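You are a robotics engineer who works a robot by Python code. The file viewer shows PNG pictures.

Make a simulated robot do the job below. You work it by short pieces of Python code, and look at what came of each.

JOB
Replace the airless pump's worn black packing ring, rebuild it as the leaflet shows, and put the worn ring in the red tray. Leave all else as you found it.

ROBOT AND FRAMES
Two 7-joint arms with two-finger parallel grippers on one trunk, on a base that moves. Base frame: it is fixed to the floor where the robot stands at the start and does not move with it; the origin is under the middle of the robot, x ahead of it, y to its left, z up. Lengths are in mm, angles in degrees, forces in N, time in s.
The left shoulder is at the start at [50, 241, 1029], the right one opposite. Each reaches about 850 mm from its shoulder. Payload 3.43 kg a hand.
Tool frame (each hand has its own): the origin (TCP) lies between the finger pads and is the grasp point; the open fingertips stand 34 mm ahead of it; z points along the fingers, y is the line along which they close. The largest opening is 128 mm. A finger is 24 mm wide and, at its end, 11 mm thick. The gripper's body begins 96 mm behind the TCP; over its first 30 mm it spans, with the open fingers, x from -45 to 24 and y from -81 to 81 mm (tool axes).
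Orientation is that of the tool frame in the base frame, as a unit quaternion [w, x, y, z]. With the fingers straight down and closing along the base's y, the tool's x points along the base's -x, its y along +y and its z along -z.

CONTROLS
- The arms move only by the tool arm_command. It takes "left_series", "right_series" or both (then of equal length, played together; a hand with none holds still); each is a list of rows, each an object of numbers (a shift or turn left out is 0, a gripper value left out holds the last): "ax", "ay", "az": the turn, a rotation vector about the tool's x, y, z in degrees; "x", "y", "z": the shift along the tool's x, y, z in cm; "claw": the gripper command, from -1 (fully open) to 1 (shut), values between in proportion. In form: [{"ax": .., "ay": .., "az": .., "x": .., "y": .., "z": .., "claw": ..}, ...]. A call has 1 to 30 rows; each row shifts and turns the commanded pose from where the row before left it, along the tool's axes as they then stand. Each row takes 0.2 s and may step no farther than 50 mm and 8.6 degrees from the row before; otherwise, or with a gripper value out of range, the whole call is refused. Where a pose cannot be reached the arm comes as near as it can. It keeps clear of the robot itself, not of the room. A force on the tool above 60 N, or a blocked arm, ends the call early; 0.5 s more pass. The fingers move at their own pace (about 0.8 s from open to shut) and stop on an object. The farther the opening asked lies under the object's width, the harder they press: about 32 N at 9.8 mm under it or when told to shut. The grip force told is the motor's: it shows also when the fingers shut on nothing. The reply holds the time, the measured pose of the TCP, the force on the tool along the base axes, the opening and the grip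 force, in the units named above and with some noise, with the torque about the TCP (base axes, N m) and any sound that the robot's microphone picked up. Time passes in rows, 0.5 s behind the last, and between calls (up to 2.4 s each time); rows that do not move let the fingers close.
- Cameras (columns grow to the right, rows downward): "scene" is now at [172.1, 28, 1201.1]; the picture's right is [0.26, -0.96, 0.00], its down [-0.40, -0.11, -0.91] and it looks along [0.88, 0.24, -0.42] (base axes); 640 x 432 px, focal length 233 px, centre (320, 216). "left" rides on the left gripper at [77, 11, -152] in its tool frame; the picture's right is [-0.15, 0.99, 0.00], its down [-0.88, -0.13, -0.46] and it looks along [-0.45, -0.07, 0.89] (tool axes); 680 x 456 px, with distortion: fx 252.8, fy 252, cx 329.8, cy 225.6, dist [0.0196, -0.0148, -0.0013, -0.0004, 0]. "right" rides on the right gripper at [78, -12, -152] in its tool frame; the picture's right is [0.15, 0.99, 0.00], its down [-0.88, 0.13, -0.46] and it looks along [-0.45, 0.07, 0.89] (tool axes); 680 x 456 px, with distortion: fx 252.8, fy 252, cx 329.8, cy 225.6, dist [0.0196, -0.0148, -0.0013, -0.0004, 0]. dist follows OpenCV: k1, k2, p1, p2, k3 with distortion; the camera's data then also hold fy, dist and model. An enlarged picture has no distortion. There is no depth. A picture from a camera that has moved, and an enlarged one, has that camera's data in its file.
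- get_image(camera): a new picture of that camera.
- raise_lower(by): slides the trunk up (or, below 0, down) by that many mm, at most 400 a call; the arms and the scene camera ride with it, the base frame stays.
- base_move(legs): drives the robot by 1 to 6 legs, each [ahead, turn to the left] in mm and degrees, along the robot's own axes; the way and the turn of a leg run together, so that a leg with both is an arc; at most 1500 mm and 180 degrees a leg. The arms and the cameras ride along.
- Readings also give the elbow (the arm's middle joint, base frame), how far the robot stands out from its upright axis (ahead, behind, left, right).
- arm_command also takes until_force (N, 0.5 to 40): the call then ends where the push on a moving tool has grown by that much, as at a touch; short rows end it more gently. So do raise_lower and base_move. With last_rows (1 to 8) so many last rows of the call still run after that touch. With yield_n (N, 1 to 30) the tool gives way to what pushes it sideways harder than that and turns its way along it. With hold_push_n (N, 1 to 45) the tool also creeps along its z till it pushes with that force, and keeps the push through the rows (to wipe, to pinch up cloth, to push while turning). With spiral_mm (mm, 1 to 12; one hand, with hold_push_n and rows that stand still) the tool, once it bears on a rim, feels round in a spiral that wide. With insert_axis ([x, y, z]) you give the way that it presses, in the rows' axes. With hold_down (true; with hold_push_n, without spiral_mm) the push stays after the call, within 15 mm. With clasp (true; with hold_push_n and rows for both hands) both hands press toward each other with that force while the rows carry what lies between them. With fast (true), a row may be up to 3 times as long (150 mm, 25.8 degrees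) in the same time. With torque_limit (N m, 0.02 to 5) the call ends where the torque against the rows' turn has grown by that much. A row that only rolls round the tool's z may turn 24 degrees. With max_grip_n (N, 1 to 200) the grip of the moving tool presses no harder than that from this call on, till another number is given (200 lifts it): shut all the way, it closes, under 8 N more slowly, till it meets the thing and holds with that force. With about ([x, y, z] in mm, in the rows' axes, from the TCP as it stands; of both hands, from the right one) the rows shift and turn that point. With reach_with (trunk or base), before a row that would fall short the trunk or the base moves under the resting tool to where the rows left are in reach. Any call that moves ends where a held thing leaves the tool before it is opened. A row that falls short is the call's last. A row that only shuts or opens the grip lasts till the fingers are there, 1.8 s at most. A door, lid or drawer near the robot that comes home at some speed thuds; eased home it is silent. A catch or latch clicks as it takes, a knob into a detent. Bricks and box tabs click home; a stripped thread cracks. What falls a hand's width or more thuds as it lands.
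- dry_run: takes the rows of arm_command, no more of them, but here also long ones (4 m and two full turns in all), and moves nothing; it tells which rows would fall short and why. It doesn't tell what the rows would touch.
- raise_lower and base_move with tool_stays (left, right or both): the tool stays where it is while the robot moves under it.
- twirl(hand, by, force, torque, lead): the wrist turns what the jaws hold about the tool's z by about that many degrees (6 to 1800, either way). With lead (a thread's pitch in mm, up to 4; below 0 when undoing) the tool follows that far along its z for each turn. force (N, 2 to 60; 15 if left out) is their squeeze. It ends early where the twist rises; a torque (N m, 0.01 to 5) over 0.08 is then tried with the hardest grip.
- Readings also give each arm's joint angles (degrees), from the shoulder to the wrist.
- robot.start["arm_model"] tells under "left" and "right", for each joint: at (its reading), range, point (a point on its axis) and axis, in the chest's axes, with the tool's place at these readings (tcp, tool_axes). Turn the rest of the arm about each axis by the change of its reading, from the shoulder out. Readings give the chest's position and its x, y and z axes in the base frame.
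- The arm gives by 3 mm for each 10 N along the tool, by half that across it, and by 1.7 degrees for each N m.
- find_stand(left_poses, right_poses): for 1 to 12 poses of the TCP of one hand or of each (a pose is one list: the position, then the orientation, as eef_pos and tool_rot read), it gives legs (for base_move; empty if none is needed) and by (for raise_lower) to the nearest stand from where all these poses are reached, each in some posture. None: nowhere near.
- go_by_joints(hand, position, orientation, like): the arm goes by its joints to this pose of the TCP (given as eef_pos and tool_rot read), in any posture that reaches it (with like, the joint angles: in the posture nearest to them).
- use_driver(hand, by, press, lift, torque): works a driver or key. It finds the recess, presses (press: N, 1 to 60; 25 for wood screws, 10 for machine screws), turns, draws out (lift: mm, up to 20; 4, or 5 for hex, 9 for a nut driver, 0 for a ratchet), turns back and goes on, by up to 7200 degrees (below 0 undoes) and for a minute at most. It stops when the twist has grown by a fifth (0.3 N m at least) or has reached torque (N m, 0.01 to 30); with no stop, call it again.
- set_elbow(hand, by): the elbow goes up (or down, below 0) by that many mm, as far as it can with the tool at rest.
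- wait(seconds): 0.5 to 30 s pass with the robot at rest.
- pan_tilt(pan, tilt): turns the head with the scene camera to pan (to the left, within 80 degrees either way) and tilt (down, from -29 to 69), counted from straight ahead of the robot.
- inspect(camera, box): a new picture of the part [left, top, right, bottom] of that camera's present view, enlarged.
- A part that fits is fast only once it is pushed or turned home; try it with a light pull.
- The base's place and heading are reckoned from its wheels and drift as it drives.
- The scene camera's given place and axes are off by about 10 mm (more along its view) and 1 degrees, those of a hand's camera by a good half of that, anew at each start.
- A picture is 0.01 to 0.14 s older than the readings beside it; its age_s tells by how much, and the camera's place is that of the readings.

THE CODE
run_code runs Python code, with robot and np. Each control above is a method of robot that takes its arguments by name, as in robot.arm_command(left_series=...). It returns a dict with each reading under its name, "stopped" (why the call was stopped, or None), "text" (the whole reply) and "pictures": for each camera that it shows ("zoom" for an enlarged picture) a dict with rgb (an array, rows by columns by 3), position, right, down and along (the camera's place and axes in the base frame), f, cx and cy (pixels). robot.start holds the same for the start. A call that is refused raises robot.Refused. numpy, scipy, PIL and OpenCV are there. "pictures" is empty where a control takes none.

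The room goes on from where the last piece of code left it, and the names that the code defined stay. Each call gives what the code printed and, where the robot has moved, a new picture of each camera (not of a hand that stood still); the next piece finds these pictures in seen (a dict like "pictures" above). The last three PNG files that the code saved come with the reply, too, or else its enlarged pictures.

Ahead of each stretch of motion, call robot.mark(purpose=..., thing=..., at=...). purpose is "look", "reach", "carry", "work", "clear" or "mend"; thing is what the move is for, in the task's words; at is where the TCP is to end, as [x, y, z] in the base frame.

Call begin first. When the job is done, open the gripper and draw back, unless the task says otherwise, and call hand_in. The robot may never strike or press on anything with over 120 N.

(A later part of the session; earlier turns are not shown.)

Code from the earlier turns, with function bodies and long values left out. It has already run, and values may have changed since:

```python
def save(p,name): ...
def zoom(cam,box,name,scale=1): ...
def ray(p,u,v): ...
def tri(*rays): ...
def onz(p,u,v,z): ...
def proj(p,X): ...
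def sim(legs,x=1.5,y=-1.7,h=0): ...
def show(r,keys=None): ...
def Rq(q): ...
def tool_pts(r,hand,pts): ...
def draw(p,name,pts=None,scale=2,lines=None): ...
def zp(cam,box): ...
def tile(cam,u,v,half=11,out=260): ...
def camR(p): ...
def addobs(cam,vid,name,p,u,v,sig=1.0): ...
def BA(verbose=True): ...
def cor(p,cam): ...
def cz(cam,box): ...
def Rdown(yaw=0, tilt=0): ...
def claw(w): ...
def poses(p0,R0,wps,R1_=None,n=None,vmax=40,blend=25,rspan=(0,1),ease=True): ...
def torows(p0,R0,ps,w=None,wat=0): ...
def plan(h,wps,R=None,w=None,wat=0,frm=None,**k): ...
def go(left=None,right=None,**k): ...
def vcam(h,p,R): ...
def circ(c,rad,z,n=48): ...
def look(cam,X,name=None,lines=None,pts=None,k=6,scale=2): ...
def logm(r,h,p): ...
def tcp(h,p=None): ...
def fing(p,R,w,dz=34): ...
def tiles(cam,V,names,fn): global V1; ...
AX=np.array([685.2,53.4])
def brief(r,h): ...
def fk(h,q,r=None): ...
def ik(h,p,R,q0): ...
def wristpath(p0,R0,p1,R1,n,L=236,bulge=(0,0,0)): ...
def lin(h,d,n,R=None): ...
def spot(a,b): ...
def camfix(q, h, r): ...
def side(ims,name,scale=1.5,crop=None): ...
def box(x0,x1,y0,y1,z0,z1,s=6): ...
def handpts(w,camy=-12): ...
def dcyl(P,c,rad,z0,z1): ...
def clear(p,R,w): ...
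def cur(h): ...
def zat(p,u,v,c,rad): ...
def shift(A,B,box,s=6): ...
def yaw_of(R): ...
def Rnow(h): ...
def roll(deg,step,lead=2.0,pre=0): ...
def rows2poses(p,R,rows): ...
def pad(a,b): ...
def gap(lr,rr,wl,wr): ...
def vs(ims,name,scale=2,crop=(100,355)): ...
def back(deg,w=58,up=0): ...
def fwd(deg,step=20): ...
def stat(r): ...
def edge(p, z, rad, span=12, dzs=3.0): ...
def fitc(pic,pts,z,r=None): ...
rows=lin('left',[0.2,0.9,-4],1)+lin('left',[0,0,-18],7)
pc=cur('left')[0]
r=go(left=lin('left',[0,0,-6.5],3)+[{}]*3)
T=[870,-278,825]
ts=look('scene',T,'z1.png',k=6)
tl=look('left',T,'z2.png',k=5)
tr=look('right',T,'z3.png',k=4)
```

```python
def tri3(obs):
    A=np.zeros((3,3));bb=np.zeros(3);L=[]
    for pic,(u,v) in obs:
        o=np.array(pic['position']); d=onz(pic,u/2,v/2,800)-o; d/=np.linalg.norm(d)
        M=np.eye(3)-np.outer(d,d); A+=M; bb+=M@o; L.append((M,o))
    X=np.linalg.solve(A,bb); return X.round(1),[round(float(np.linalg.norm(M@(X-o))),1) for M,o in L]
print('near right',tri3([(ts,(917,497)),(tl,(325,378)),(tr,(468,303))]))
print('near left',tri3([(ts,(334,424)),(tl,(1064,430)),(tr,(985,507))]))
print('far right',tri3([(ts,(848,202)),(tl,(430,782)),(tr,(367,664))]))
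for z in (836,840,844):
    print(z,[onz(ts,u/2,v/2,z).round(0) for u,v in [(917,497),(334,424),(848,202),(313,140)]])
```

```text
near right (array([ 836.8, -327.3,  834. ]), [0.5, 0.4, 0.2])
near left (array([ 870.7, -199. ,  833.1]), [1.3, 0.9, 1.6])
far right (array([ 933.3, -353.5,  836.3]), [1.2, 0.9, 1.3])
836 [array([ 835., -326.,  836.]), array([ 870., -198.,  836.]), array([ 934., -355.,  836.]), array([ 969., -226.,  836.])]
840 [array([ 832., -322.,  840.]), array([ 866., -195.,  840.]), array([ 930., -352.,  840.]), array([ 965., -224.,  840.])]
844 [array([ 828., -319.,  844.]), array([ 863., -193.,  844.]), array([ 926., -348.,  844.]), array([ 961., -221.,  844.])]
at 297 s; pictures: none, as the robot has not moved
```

```python
x,y,z=cur('left')[0]
up=plan('left',[[x,y,1150],[640,230,1150]],Rdown(0),blend=[40])
rows=[dict(z=-0.2,claw=claw(56)),{},{}]+up
print(len(rows),robot.dry_run(left_series=rows)['text'])
robot.mark(purpose='clear',thing='yellow cap',at=[640,230,1150])
r=go(left=rows)
b=look('scene',[*AX,1010],'z2.png',[circ(AX,10,1058.3),circ(AX,24.3,1005.7)],k=5)
for tx,tilt in ((895,0),(885,0),(895,10)):
    rr=plan('right',[[tx,-274,930],[tx,-274,855]],Rdown(-15,tilt),blend=[50])
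    print(tx,tilt,len(rr),robot.dry_run(right_series=rr+[dict(z=1.8)])['text'])
```

```text
12 every row is in reach
left t 299.8 pos [ 639.9  231.2 1149.7] [638.9, 231.7, 1150.9] rot [ 0.1  0.1 -0.3] F [-0.4, 0.1, 0.5] T [-0.02, 0.01, 0.01] w 55.3 g 0.1 stop None
895 0 11 right hand would fall short: row 11, 12 (row 11: joint 7 at its end (1 is at the shoulder); short by 12.0 mm and 1.0 degrees; the last pose is in reach with the trunk moved by -50.0 mm; with reach_with the robot looks for a place from which the rows are in reach)
885 0 11 every row is in reach
895 10 11 every row is in reach
at 300 s; pictures: scene, left, z2.png
```

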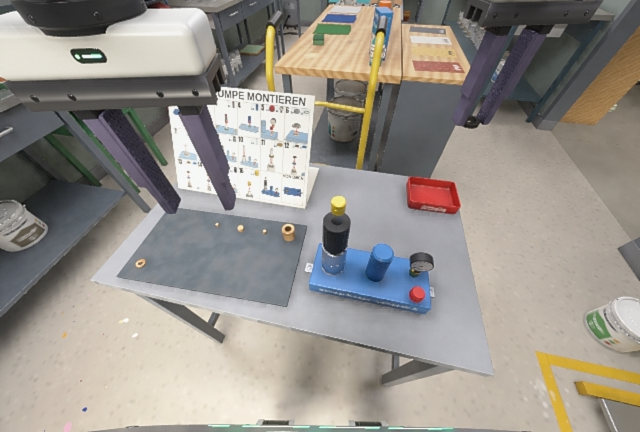

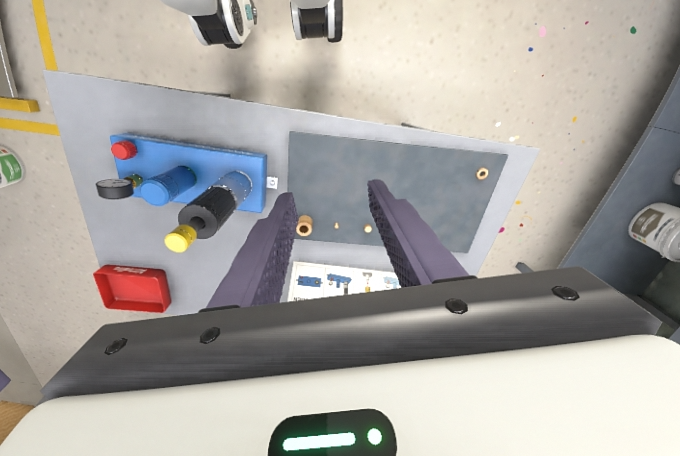

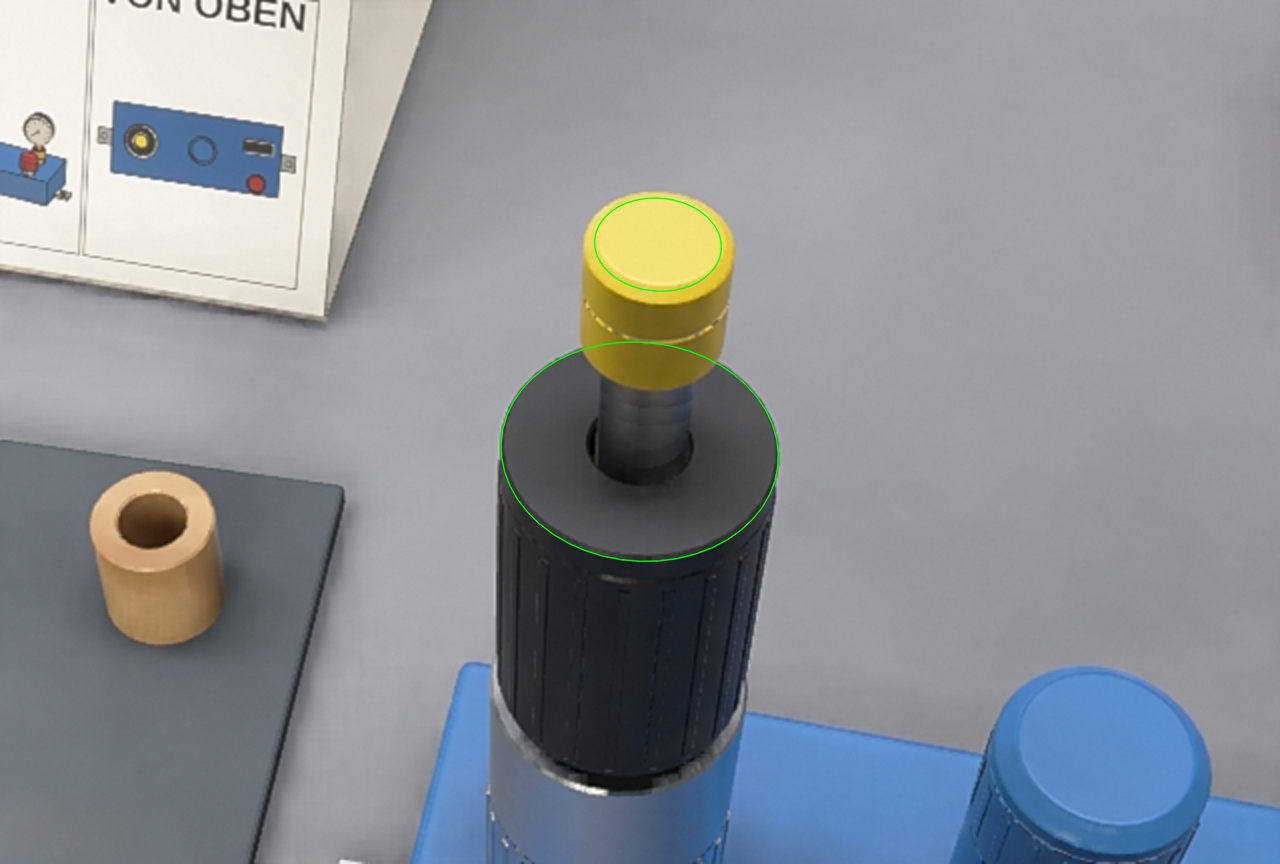

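```python
for tx,yaw,tilt in ((895,0,0),(890,0,0),(895,0,5),(900,0,5)):
    rr=plan('right',[[tx,-274,930],[tx,-274,855]],Rdown(yaw,tilt),blend=[50])
    print(tx,yaw,tilt,len(rr),robot.dry_run(right_series=rr+[dict(z=1.0),dict(z=1.0)])['text'])
print(Rdown(0,5).as_matrix().round(3))
```

```text
895 0 0 11 right hand would fall short: row 8, 9, 10 (row 8: joint 7 at its end (1 is at the shoulder); short by 22.0 mm and 0.0 degrees; the last pose is in reach with the trunk moved by -50.0 mm; with reach_with the robot looks for a place from which the rows are in reach)
890 0 0 11 right hand would fall short: row 8, 9, 10, 12 (row 8: joint 7 at its end (1 is at the shoulder); short by 13.0 mm and 0.0 degrees; the last pose is in reach with the trunk moved by -50.0 mm; with reach_with the robot looks for a place from which the rows are in reach)
895 0 5 11 right hand would fall short: row 9, 10, 12 (row 9: joint 7 at its end (1 is at the shoulder); short by 20.0 mm and 0.0 degrees; another posture of the arm reaches the last pose; with reach_with the robot looks for a place from which the rows are in reach)
900 0 5 11 right hand would fall short: row 9, 10, 12 (row 9: joint 7 at its end (1 is at the shoulder); short by 37.0 mm and 0.0 degrees; another posture of the arm reaches the last pose; with reach_with the robot looks for a place from which the rows are in reach)
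[[-0.996  0.     0.087]
 [ 0.     1.     0.   ]
 [-0.087  0.    -0.996]]
at 300 s; pictures: scene
```

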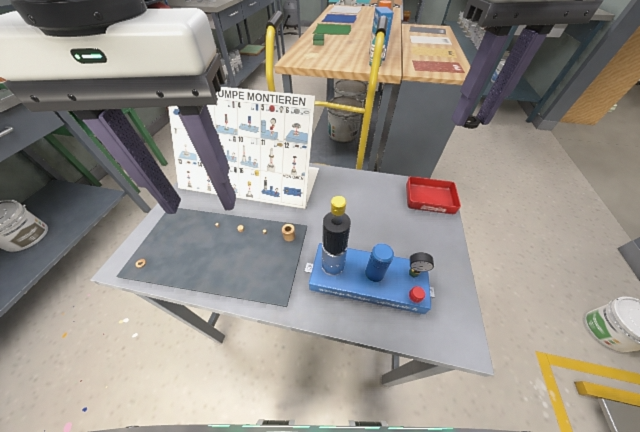

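```python
for tx,yaw,tilt in ((895,-30,0),(890,-30,0),(895,-40,0),(895,-30,4),(890,-30,4)):
    rr=plan('right',[[tx,-274,930],[tx,-274,855]],Rdown(yaw,tilt),blend=[50])
    print(tx,yaw,tilt,len(rr),robot.dry_run(right_series=rr+[dict(z=1.0),dict(z=1.0)])['text'])
print([ (j['range']) for j in robot.start['arm_model']['right']['joints']] if 'joints' in robot.start['arm_model']['right'] else robot.start['arm_model']['right'])
```

```text
895 -30 0 11 right hand would fall short: row 10, 11, 13 (row 10: the arm is stretched; short by 7.0 mm and 1.0 degrees; the last pose is in reach with the trunk moved by -50.0 mm; with reach_with the robot looks for a place from which the rows are in reach)
890 -30 0 11 right hand would fall short: row 12 (row 12: the arm is stretched; short by 6.0 mm and 0.0 degrees; the last pose is in reach with the trunk moved by -50.0 mm; with reach_with the robot looks for a place from which the rows are in reach)
895 -40 0 11 right hand would fall short: row 10, 11, 13 (row 10: the arm is stretched; short by 6.0 mm and 1.0 degrees; the last pose is in reach with the trunk moved by -50.0 mm; with reach_with the robot looks for a place from which the rows are in reach)
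895 -30 4 11 every row is in reach
890 -30 4 11 every row is in reach
{'at': [123.42, 13.0, -90.72, 51.11, -67.46, 115.16, -137.03], 'range': [[-66.0, 170.0], [-23.0, 147.0], [-147.0, 147.0], [2.0, 144.0], [-164.0, 164.0], [-115.0, 115.0], [-172.0, 172.0]], 'point': [[50.0, -176.7, 0.0], [50.0, -241.1, 0.0], [125.6, -262.1, 49.9], [306.0, -291.4, 168.6], [379.8, -247.9, 216.4], [514.8, -122.0, 303.1], [514.8, -122.0, 248.1]], 'axis': [[0.0, -1.0, 0.0], [0.5508, 0.0, -0.8346], [0.8132, -0.225, 0.5367], [-0.5484, 0.0123, 0.8361], [0.6621, 0.6171, 0.4252], [-0.6819, 0.7314, 0.0004], [-0.0002, 0.0003, -1.0]], 'slides': [False, False, False, False, False, False, False], 'tcp': [514.8, -122.0, 67.1], 'tool_axes': [[-1.0, -0.0004, 0.0002], [-0.0004, 1.0, 0.0003], [-0.0002, 0.0003, -1.0]]}
at 300 s; pictures: scene
```

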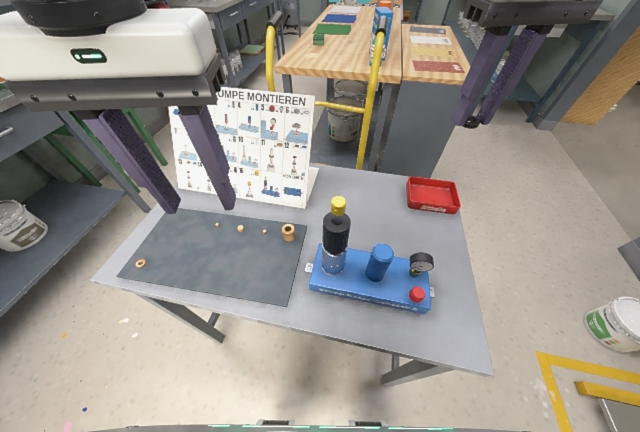

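```python
Rt=Rdown(-25,7)
rr=plan('right',[[888,-272,930],[888,-272,858]],Rt,blend=[50])
d=robot.dry_run(right_series=rr+lin('right',[0,0,-24],3,Rt))['text']; print(d)
if d.startswith('every'):
    robot.mark(purpose='carry',thing='worn black packing ring',at=[888,-272,844])
    r=go(right=rr)
    print([l for l in r['text'].split('\n') if 'right_joint' in l or 'heard' in l or 'chest pos' in l])
    ts=look('scene',[895,-274,830],'z1.png',k=5)
    tr=look('right',[895,-274,815],'z2.png',k=2.5)
```

```text
every row is in reach
right t 302.4 pos [ 888.7 -270.8  858.3] [888.4, -271.6, 857.5] rot [ -1.2  -7.1 -24.9] F [0.9, -0.1, 0.5] T [0.0, 0.02, 0.02] w 30.9 g 31.8 stop None
['right_joint angles: [86.8, 27.0, -116.4, 43.6, -75.2, 63.0, -145.2]', 'chest position: [283.8, 116.1, 1217.4]']
at 302 s; pictures: scene, right, z1.png, z2.png
```

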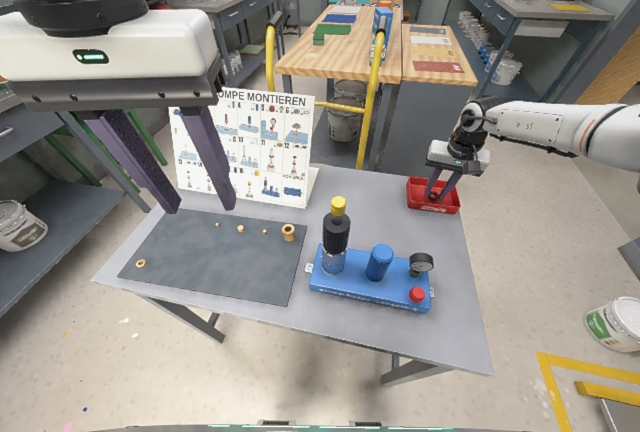

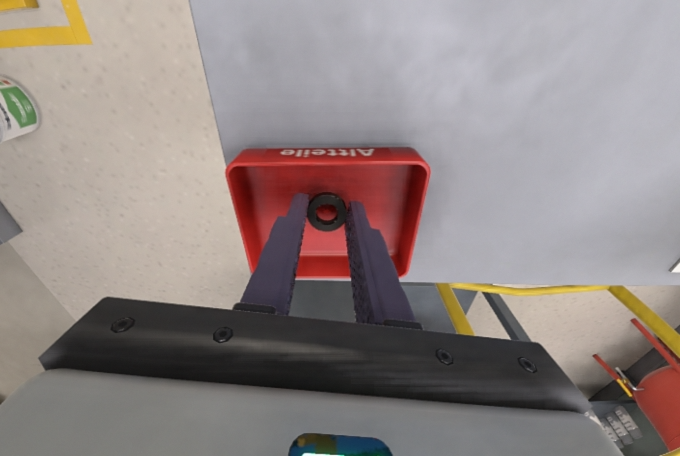

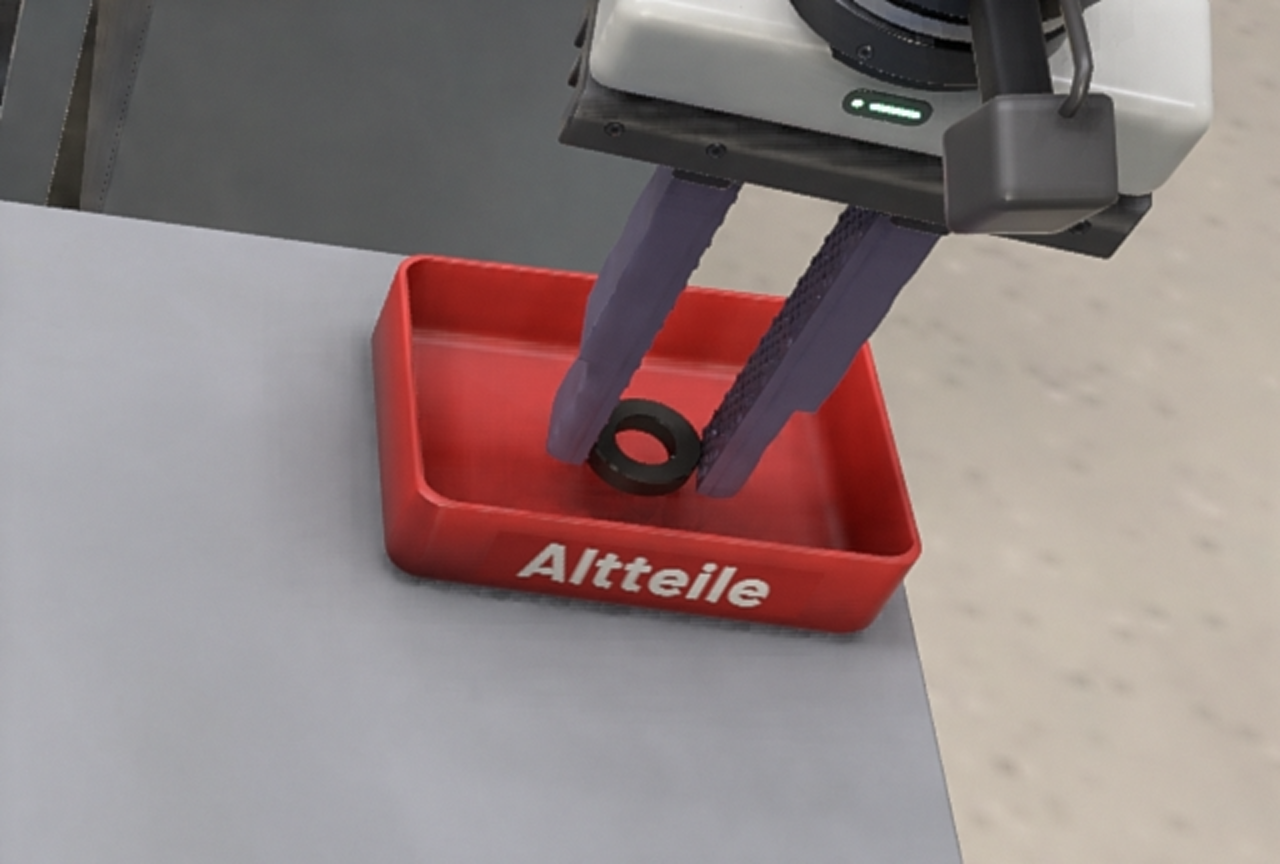

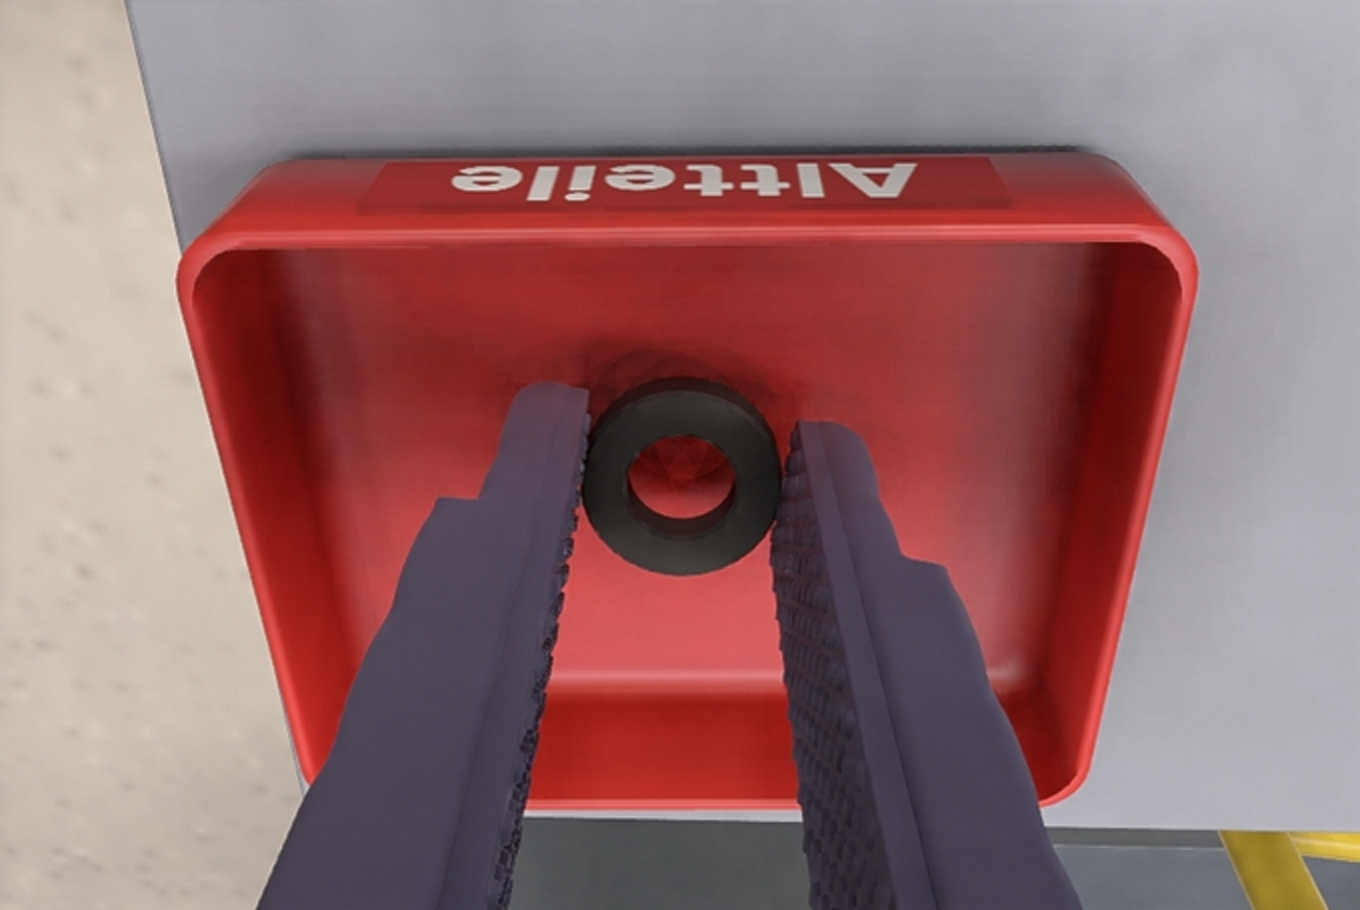

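```python
r=go(right=lin('right',[0,0,-21],7),until_force=2.5)
x,y,z=cur('right')[0]
if r['stopped'] and 838<z<852:
    robot.mark(purpose='clear',thing='worn black packing ring',at=[760,-270,1060])
    up=plan('right',[[x,y,950],[760,-270,1060]],Rdown(-20,3),blend=[40])
    rows=[dict(claw=claw(48)),{}]+up
    print(robot.dry_run(right_series=rows)['text'])
    r=go(right=rows)
    ts=look('scene',[895,-274,820],'z1.png',k=6)
```

```text
right t 304.3 pos [ 887.3 -271.2  843.2] [887.4, -273.2, 842.5] rot [ -1.3  -7.1 -24.8] F [-1.0, 0.7, 0.9] T [0.05, 0.01, -0.03] w 30.9 g 32.4 stop stopped in row 7 (right hand): the force on the tool changed by as much as was asked; the commanded pose now lies on the row's line, as far along as the tool got
    ["stopped in row 7 (right hand): the force on the tool changed by as much as was asked; the commanded pose now lies on the row's line, as far along as the tool got"]
every row is in reach
right t 307.4 pos [ 759.3 -269.5 1059.1] [759.5, -269.6, 1059.6] rot [ -0.5  -3.  -20.2] F [0.0, -0.7, -1.0] T [0.03, 0.02, 0.01] w 47.9 g 0.2 stop None
at 307 s; pictures: scene, right, z1.png
```

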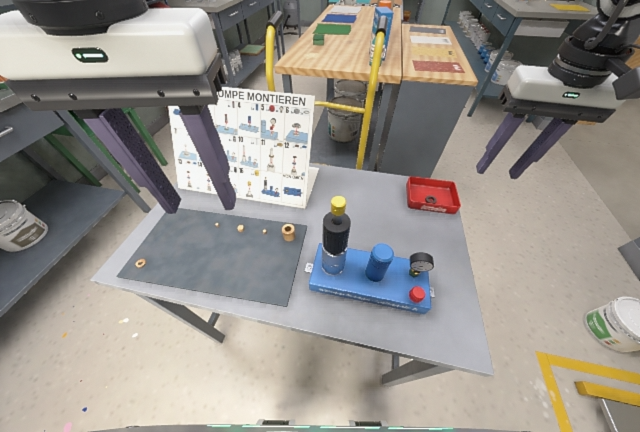

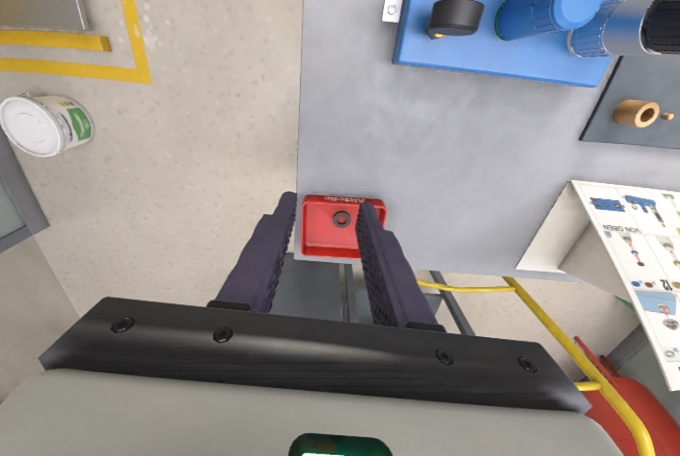

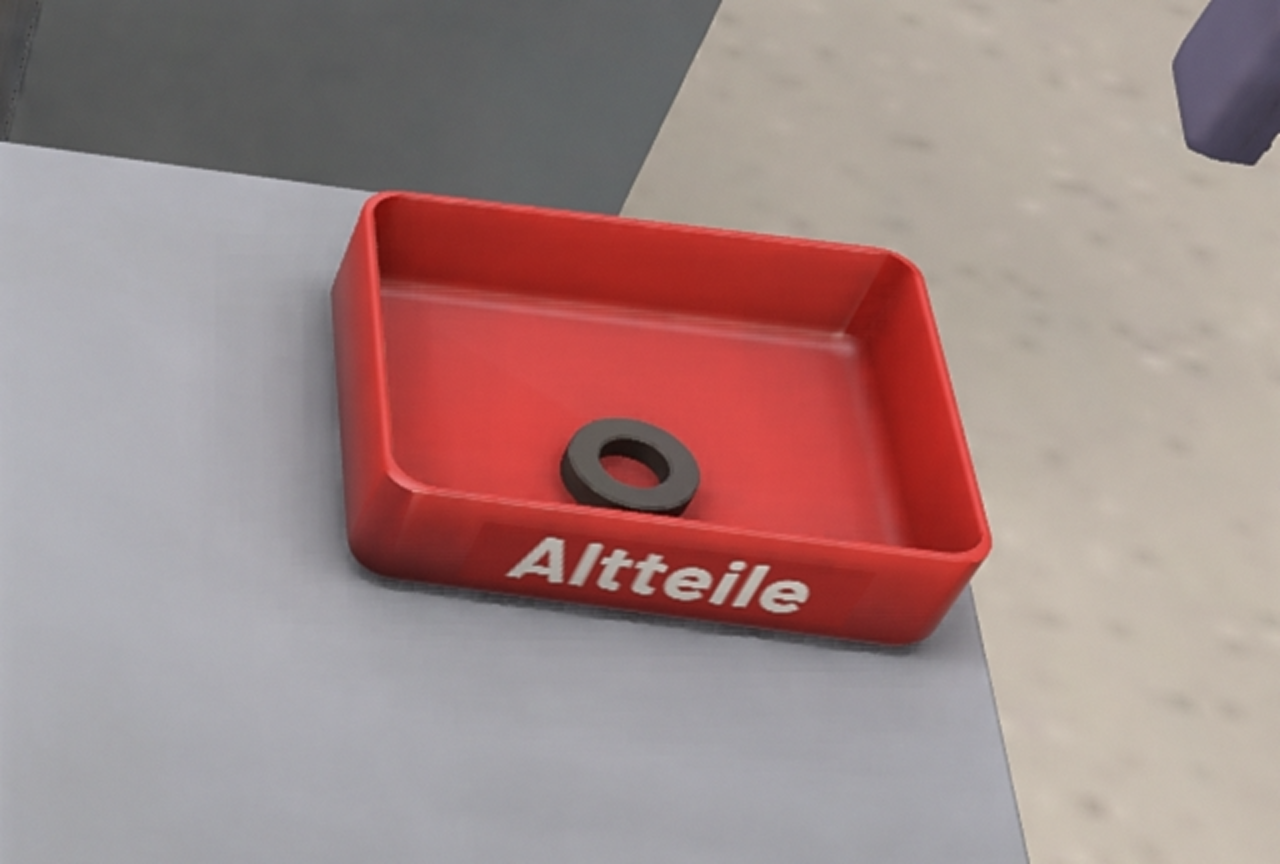

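```python
b=look('scene',[665,-10,920],'z1.png',[circ(AX,10,1058.3),circ(AX,24.3,1005.7)],k=3)
m=look('scene',[700,300,808],'z2.png',k=2.8)
l=look('left',[*AX,940],'z3.png',k=3)
```

```text
at 307 s; pictures: z1.png, z2.png, z3.png
```

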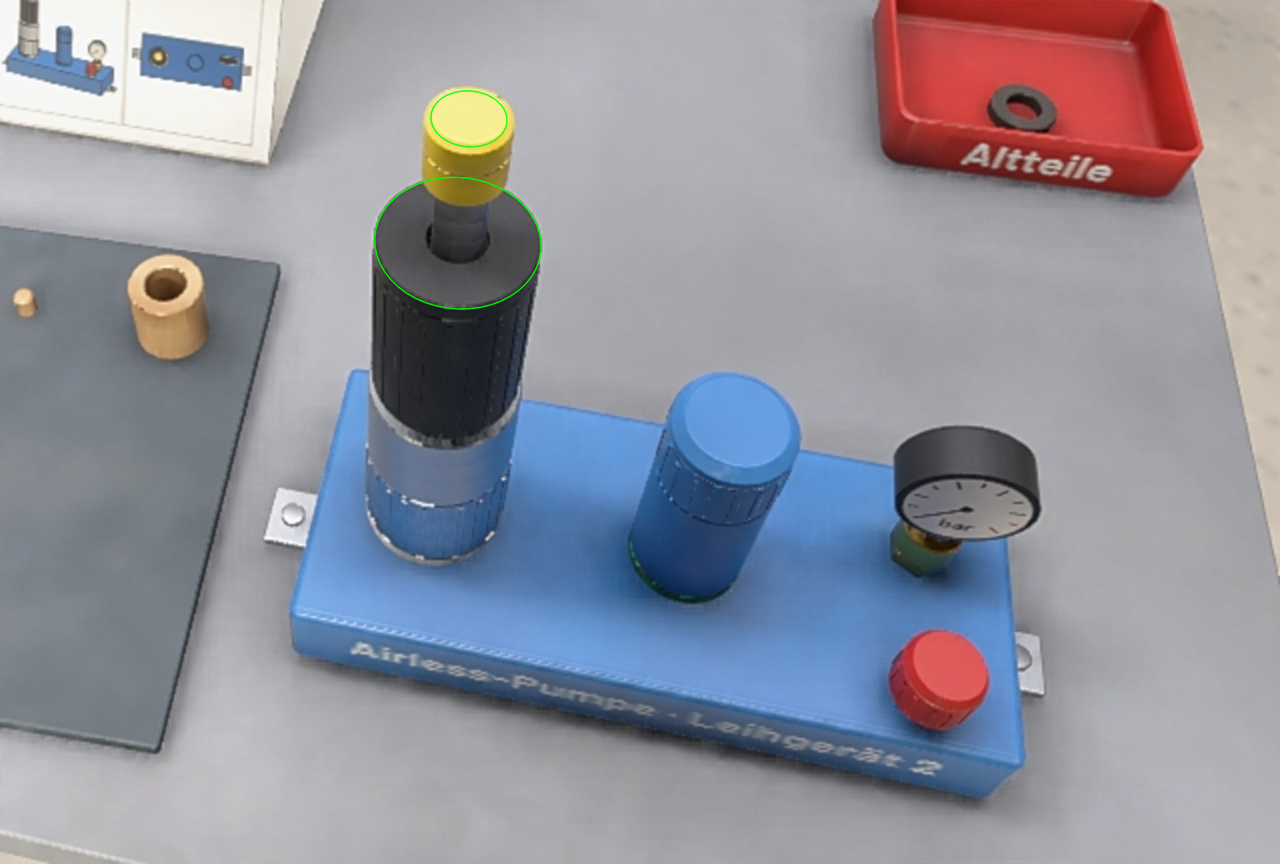

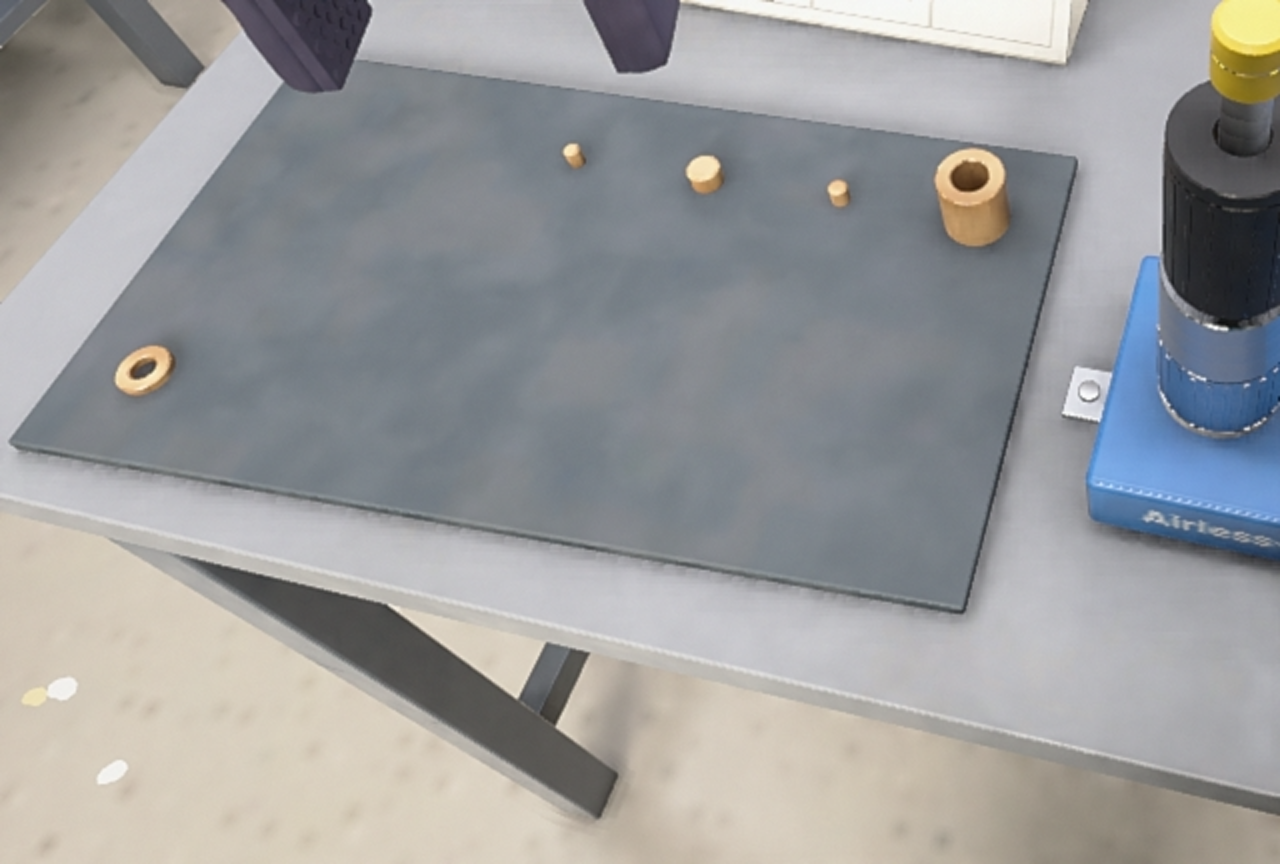

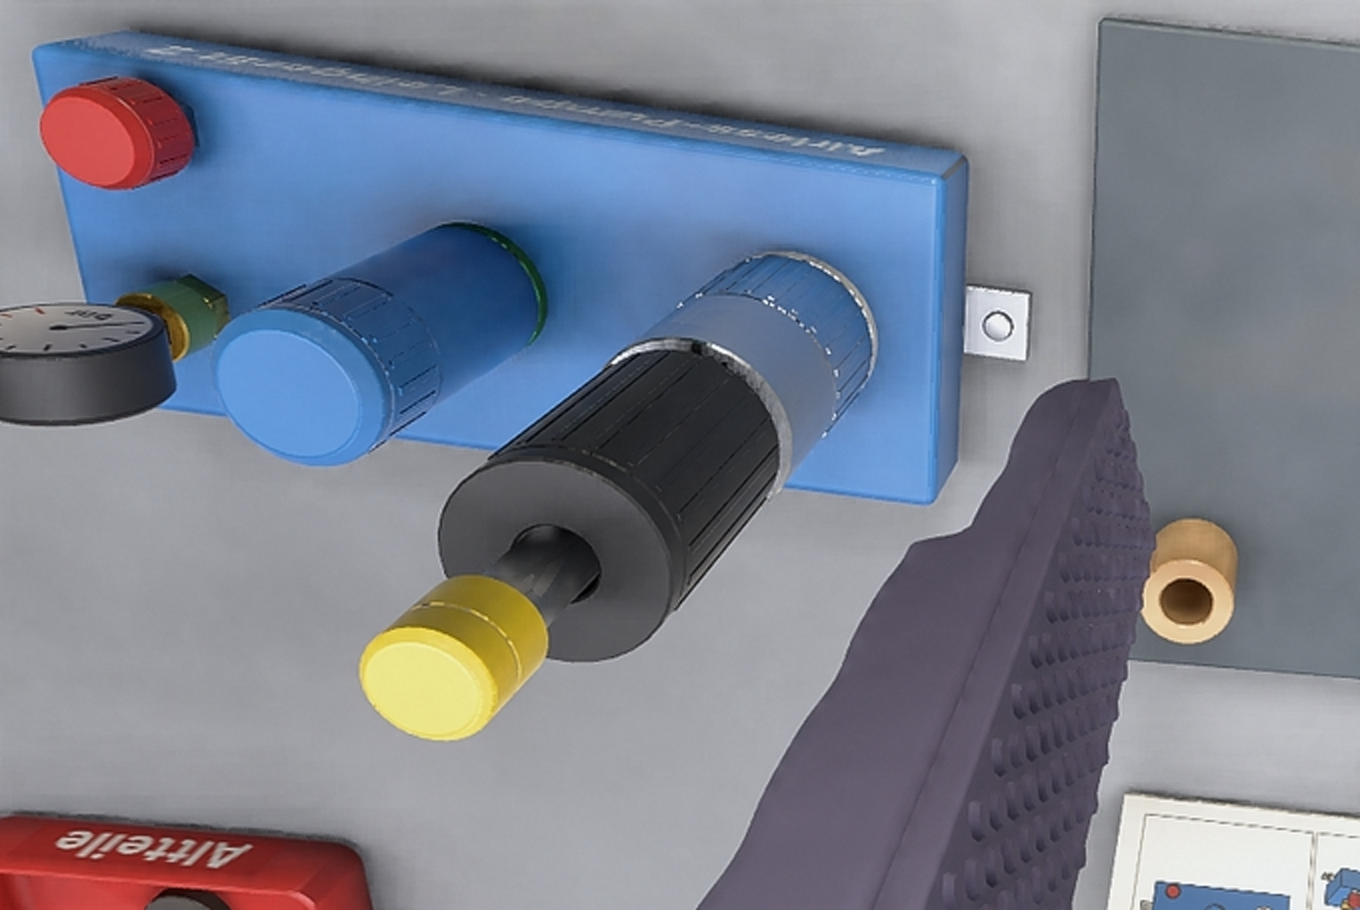

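Request:
hand_in()

```text
Handed in.
```

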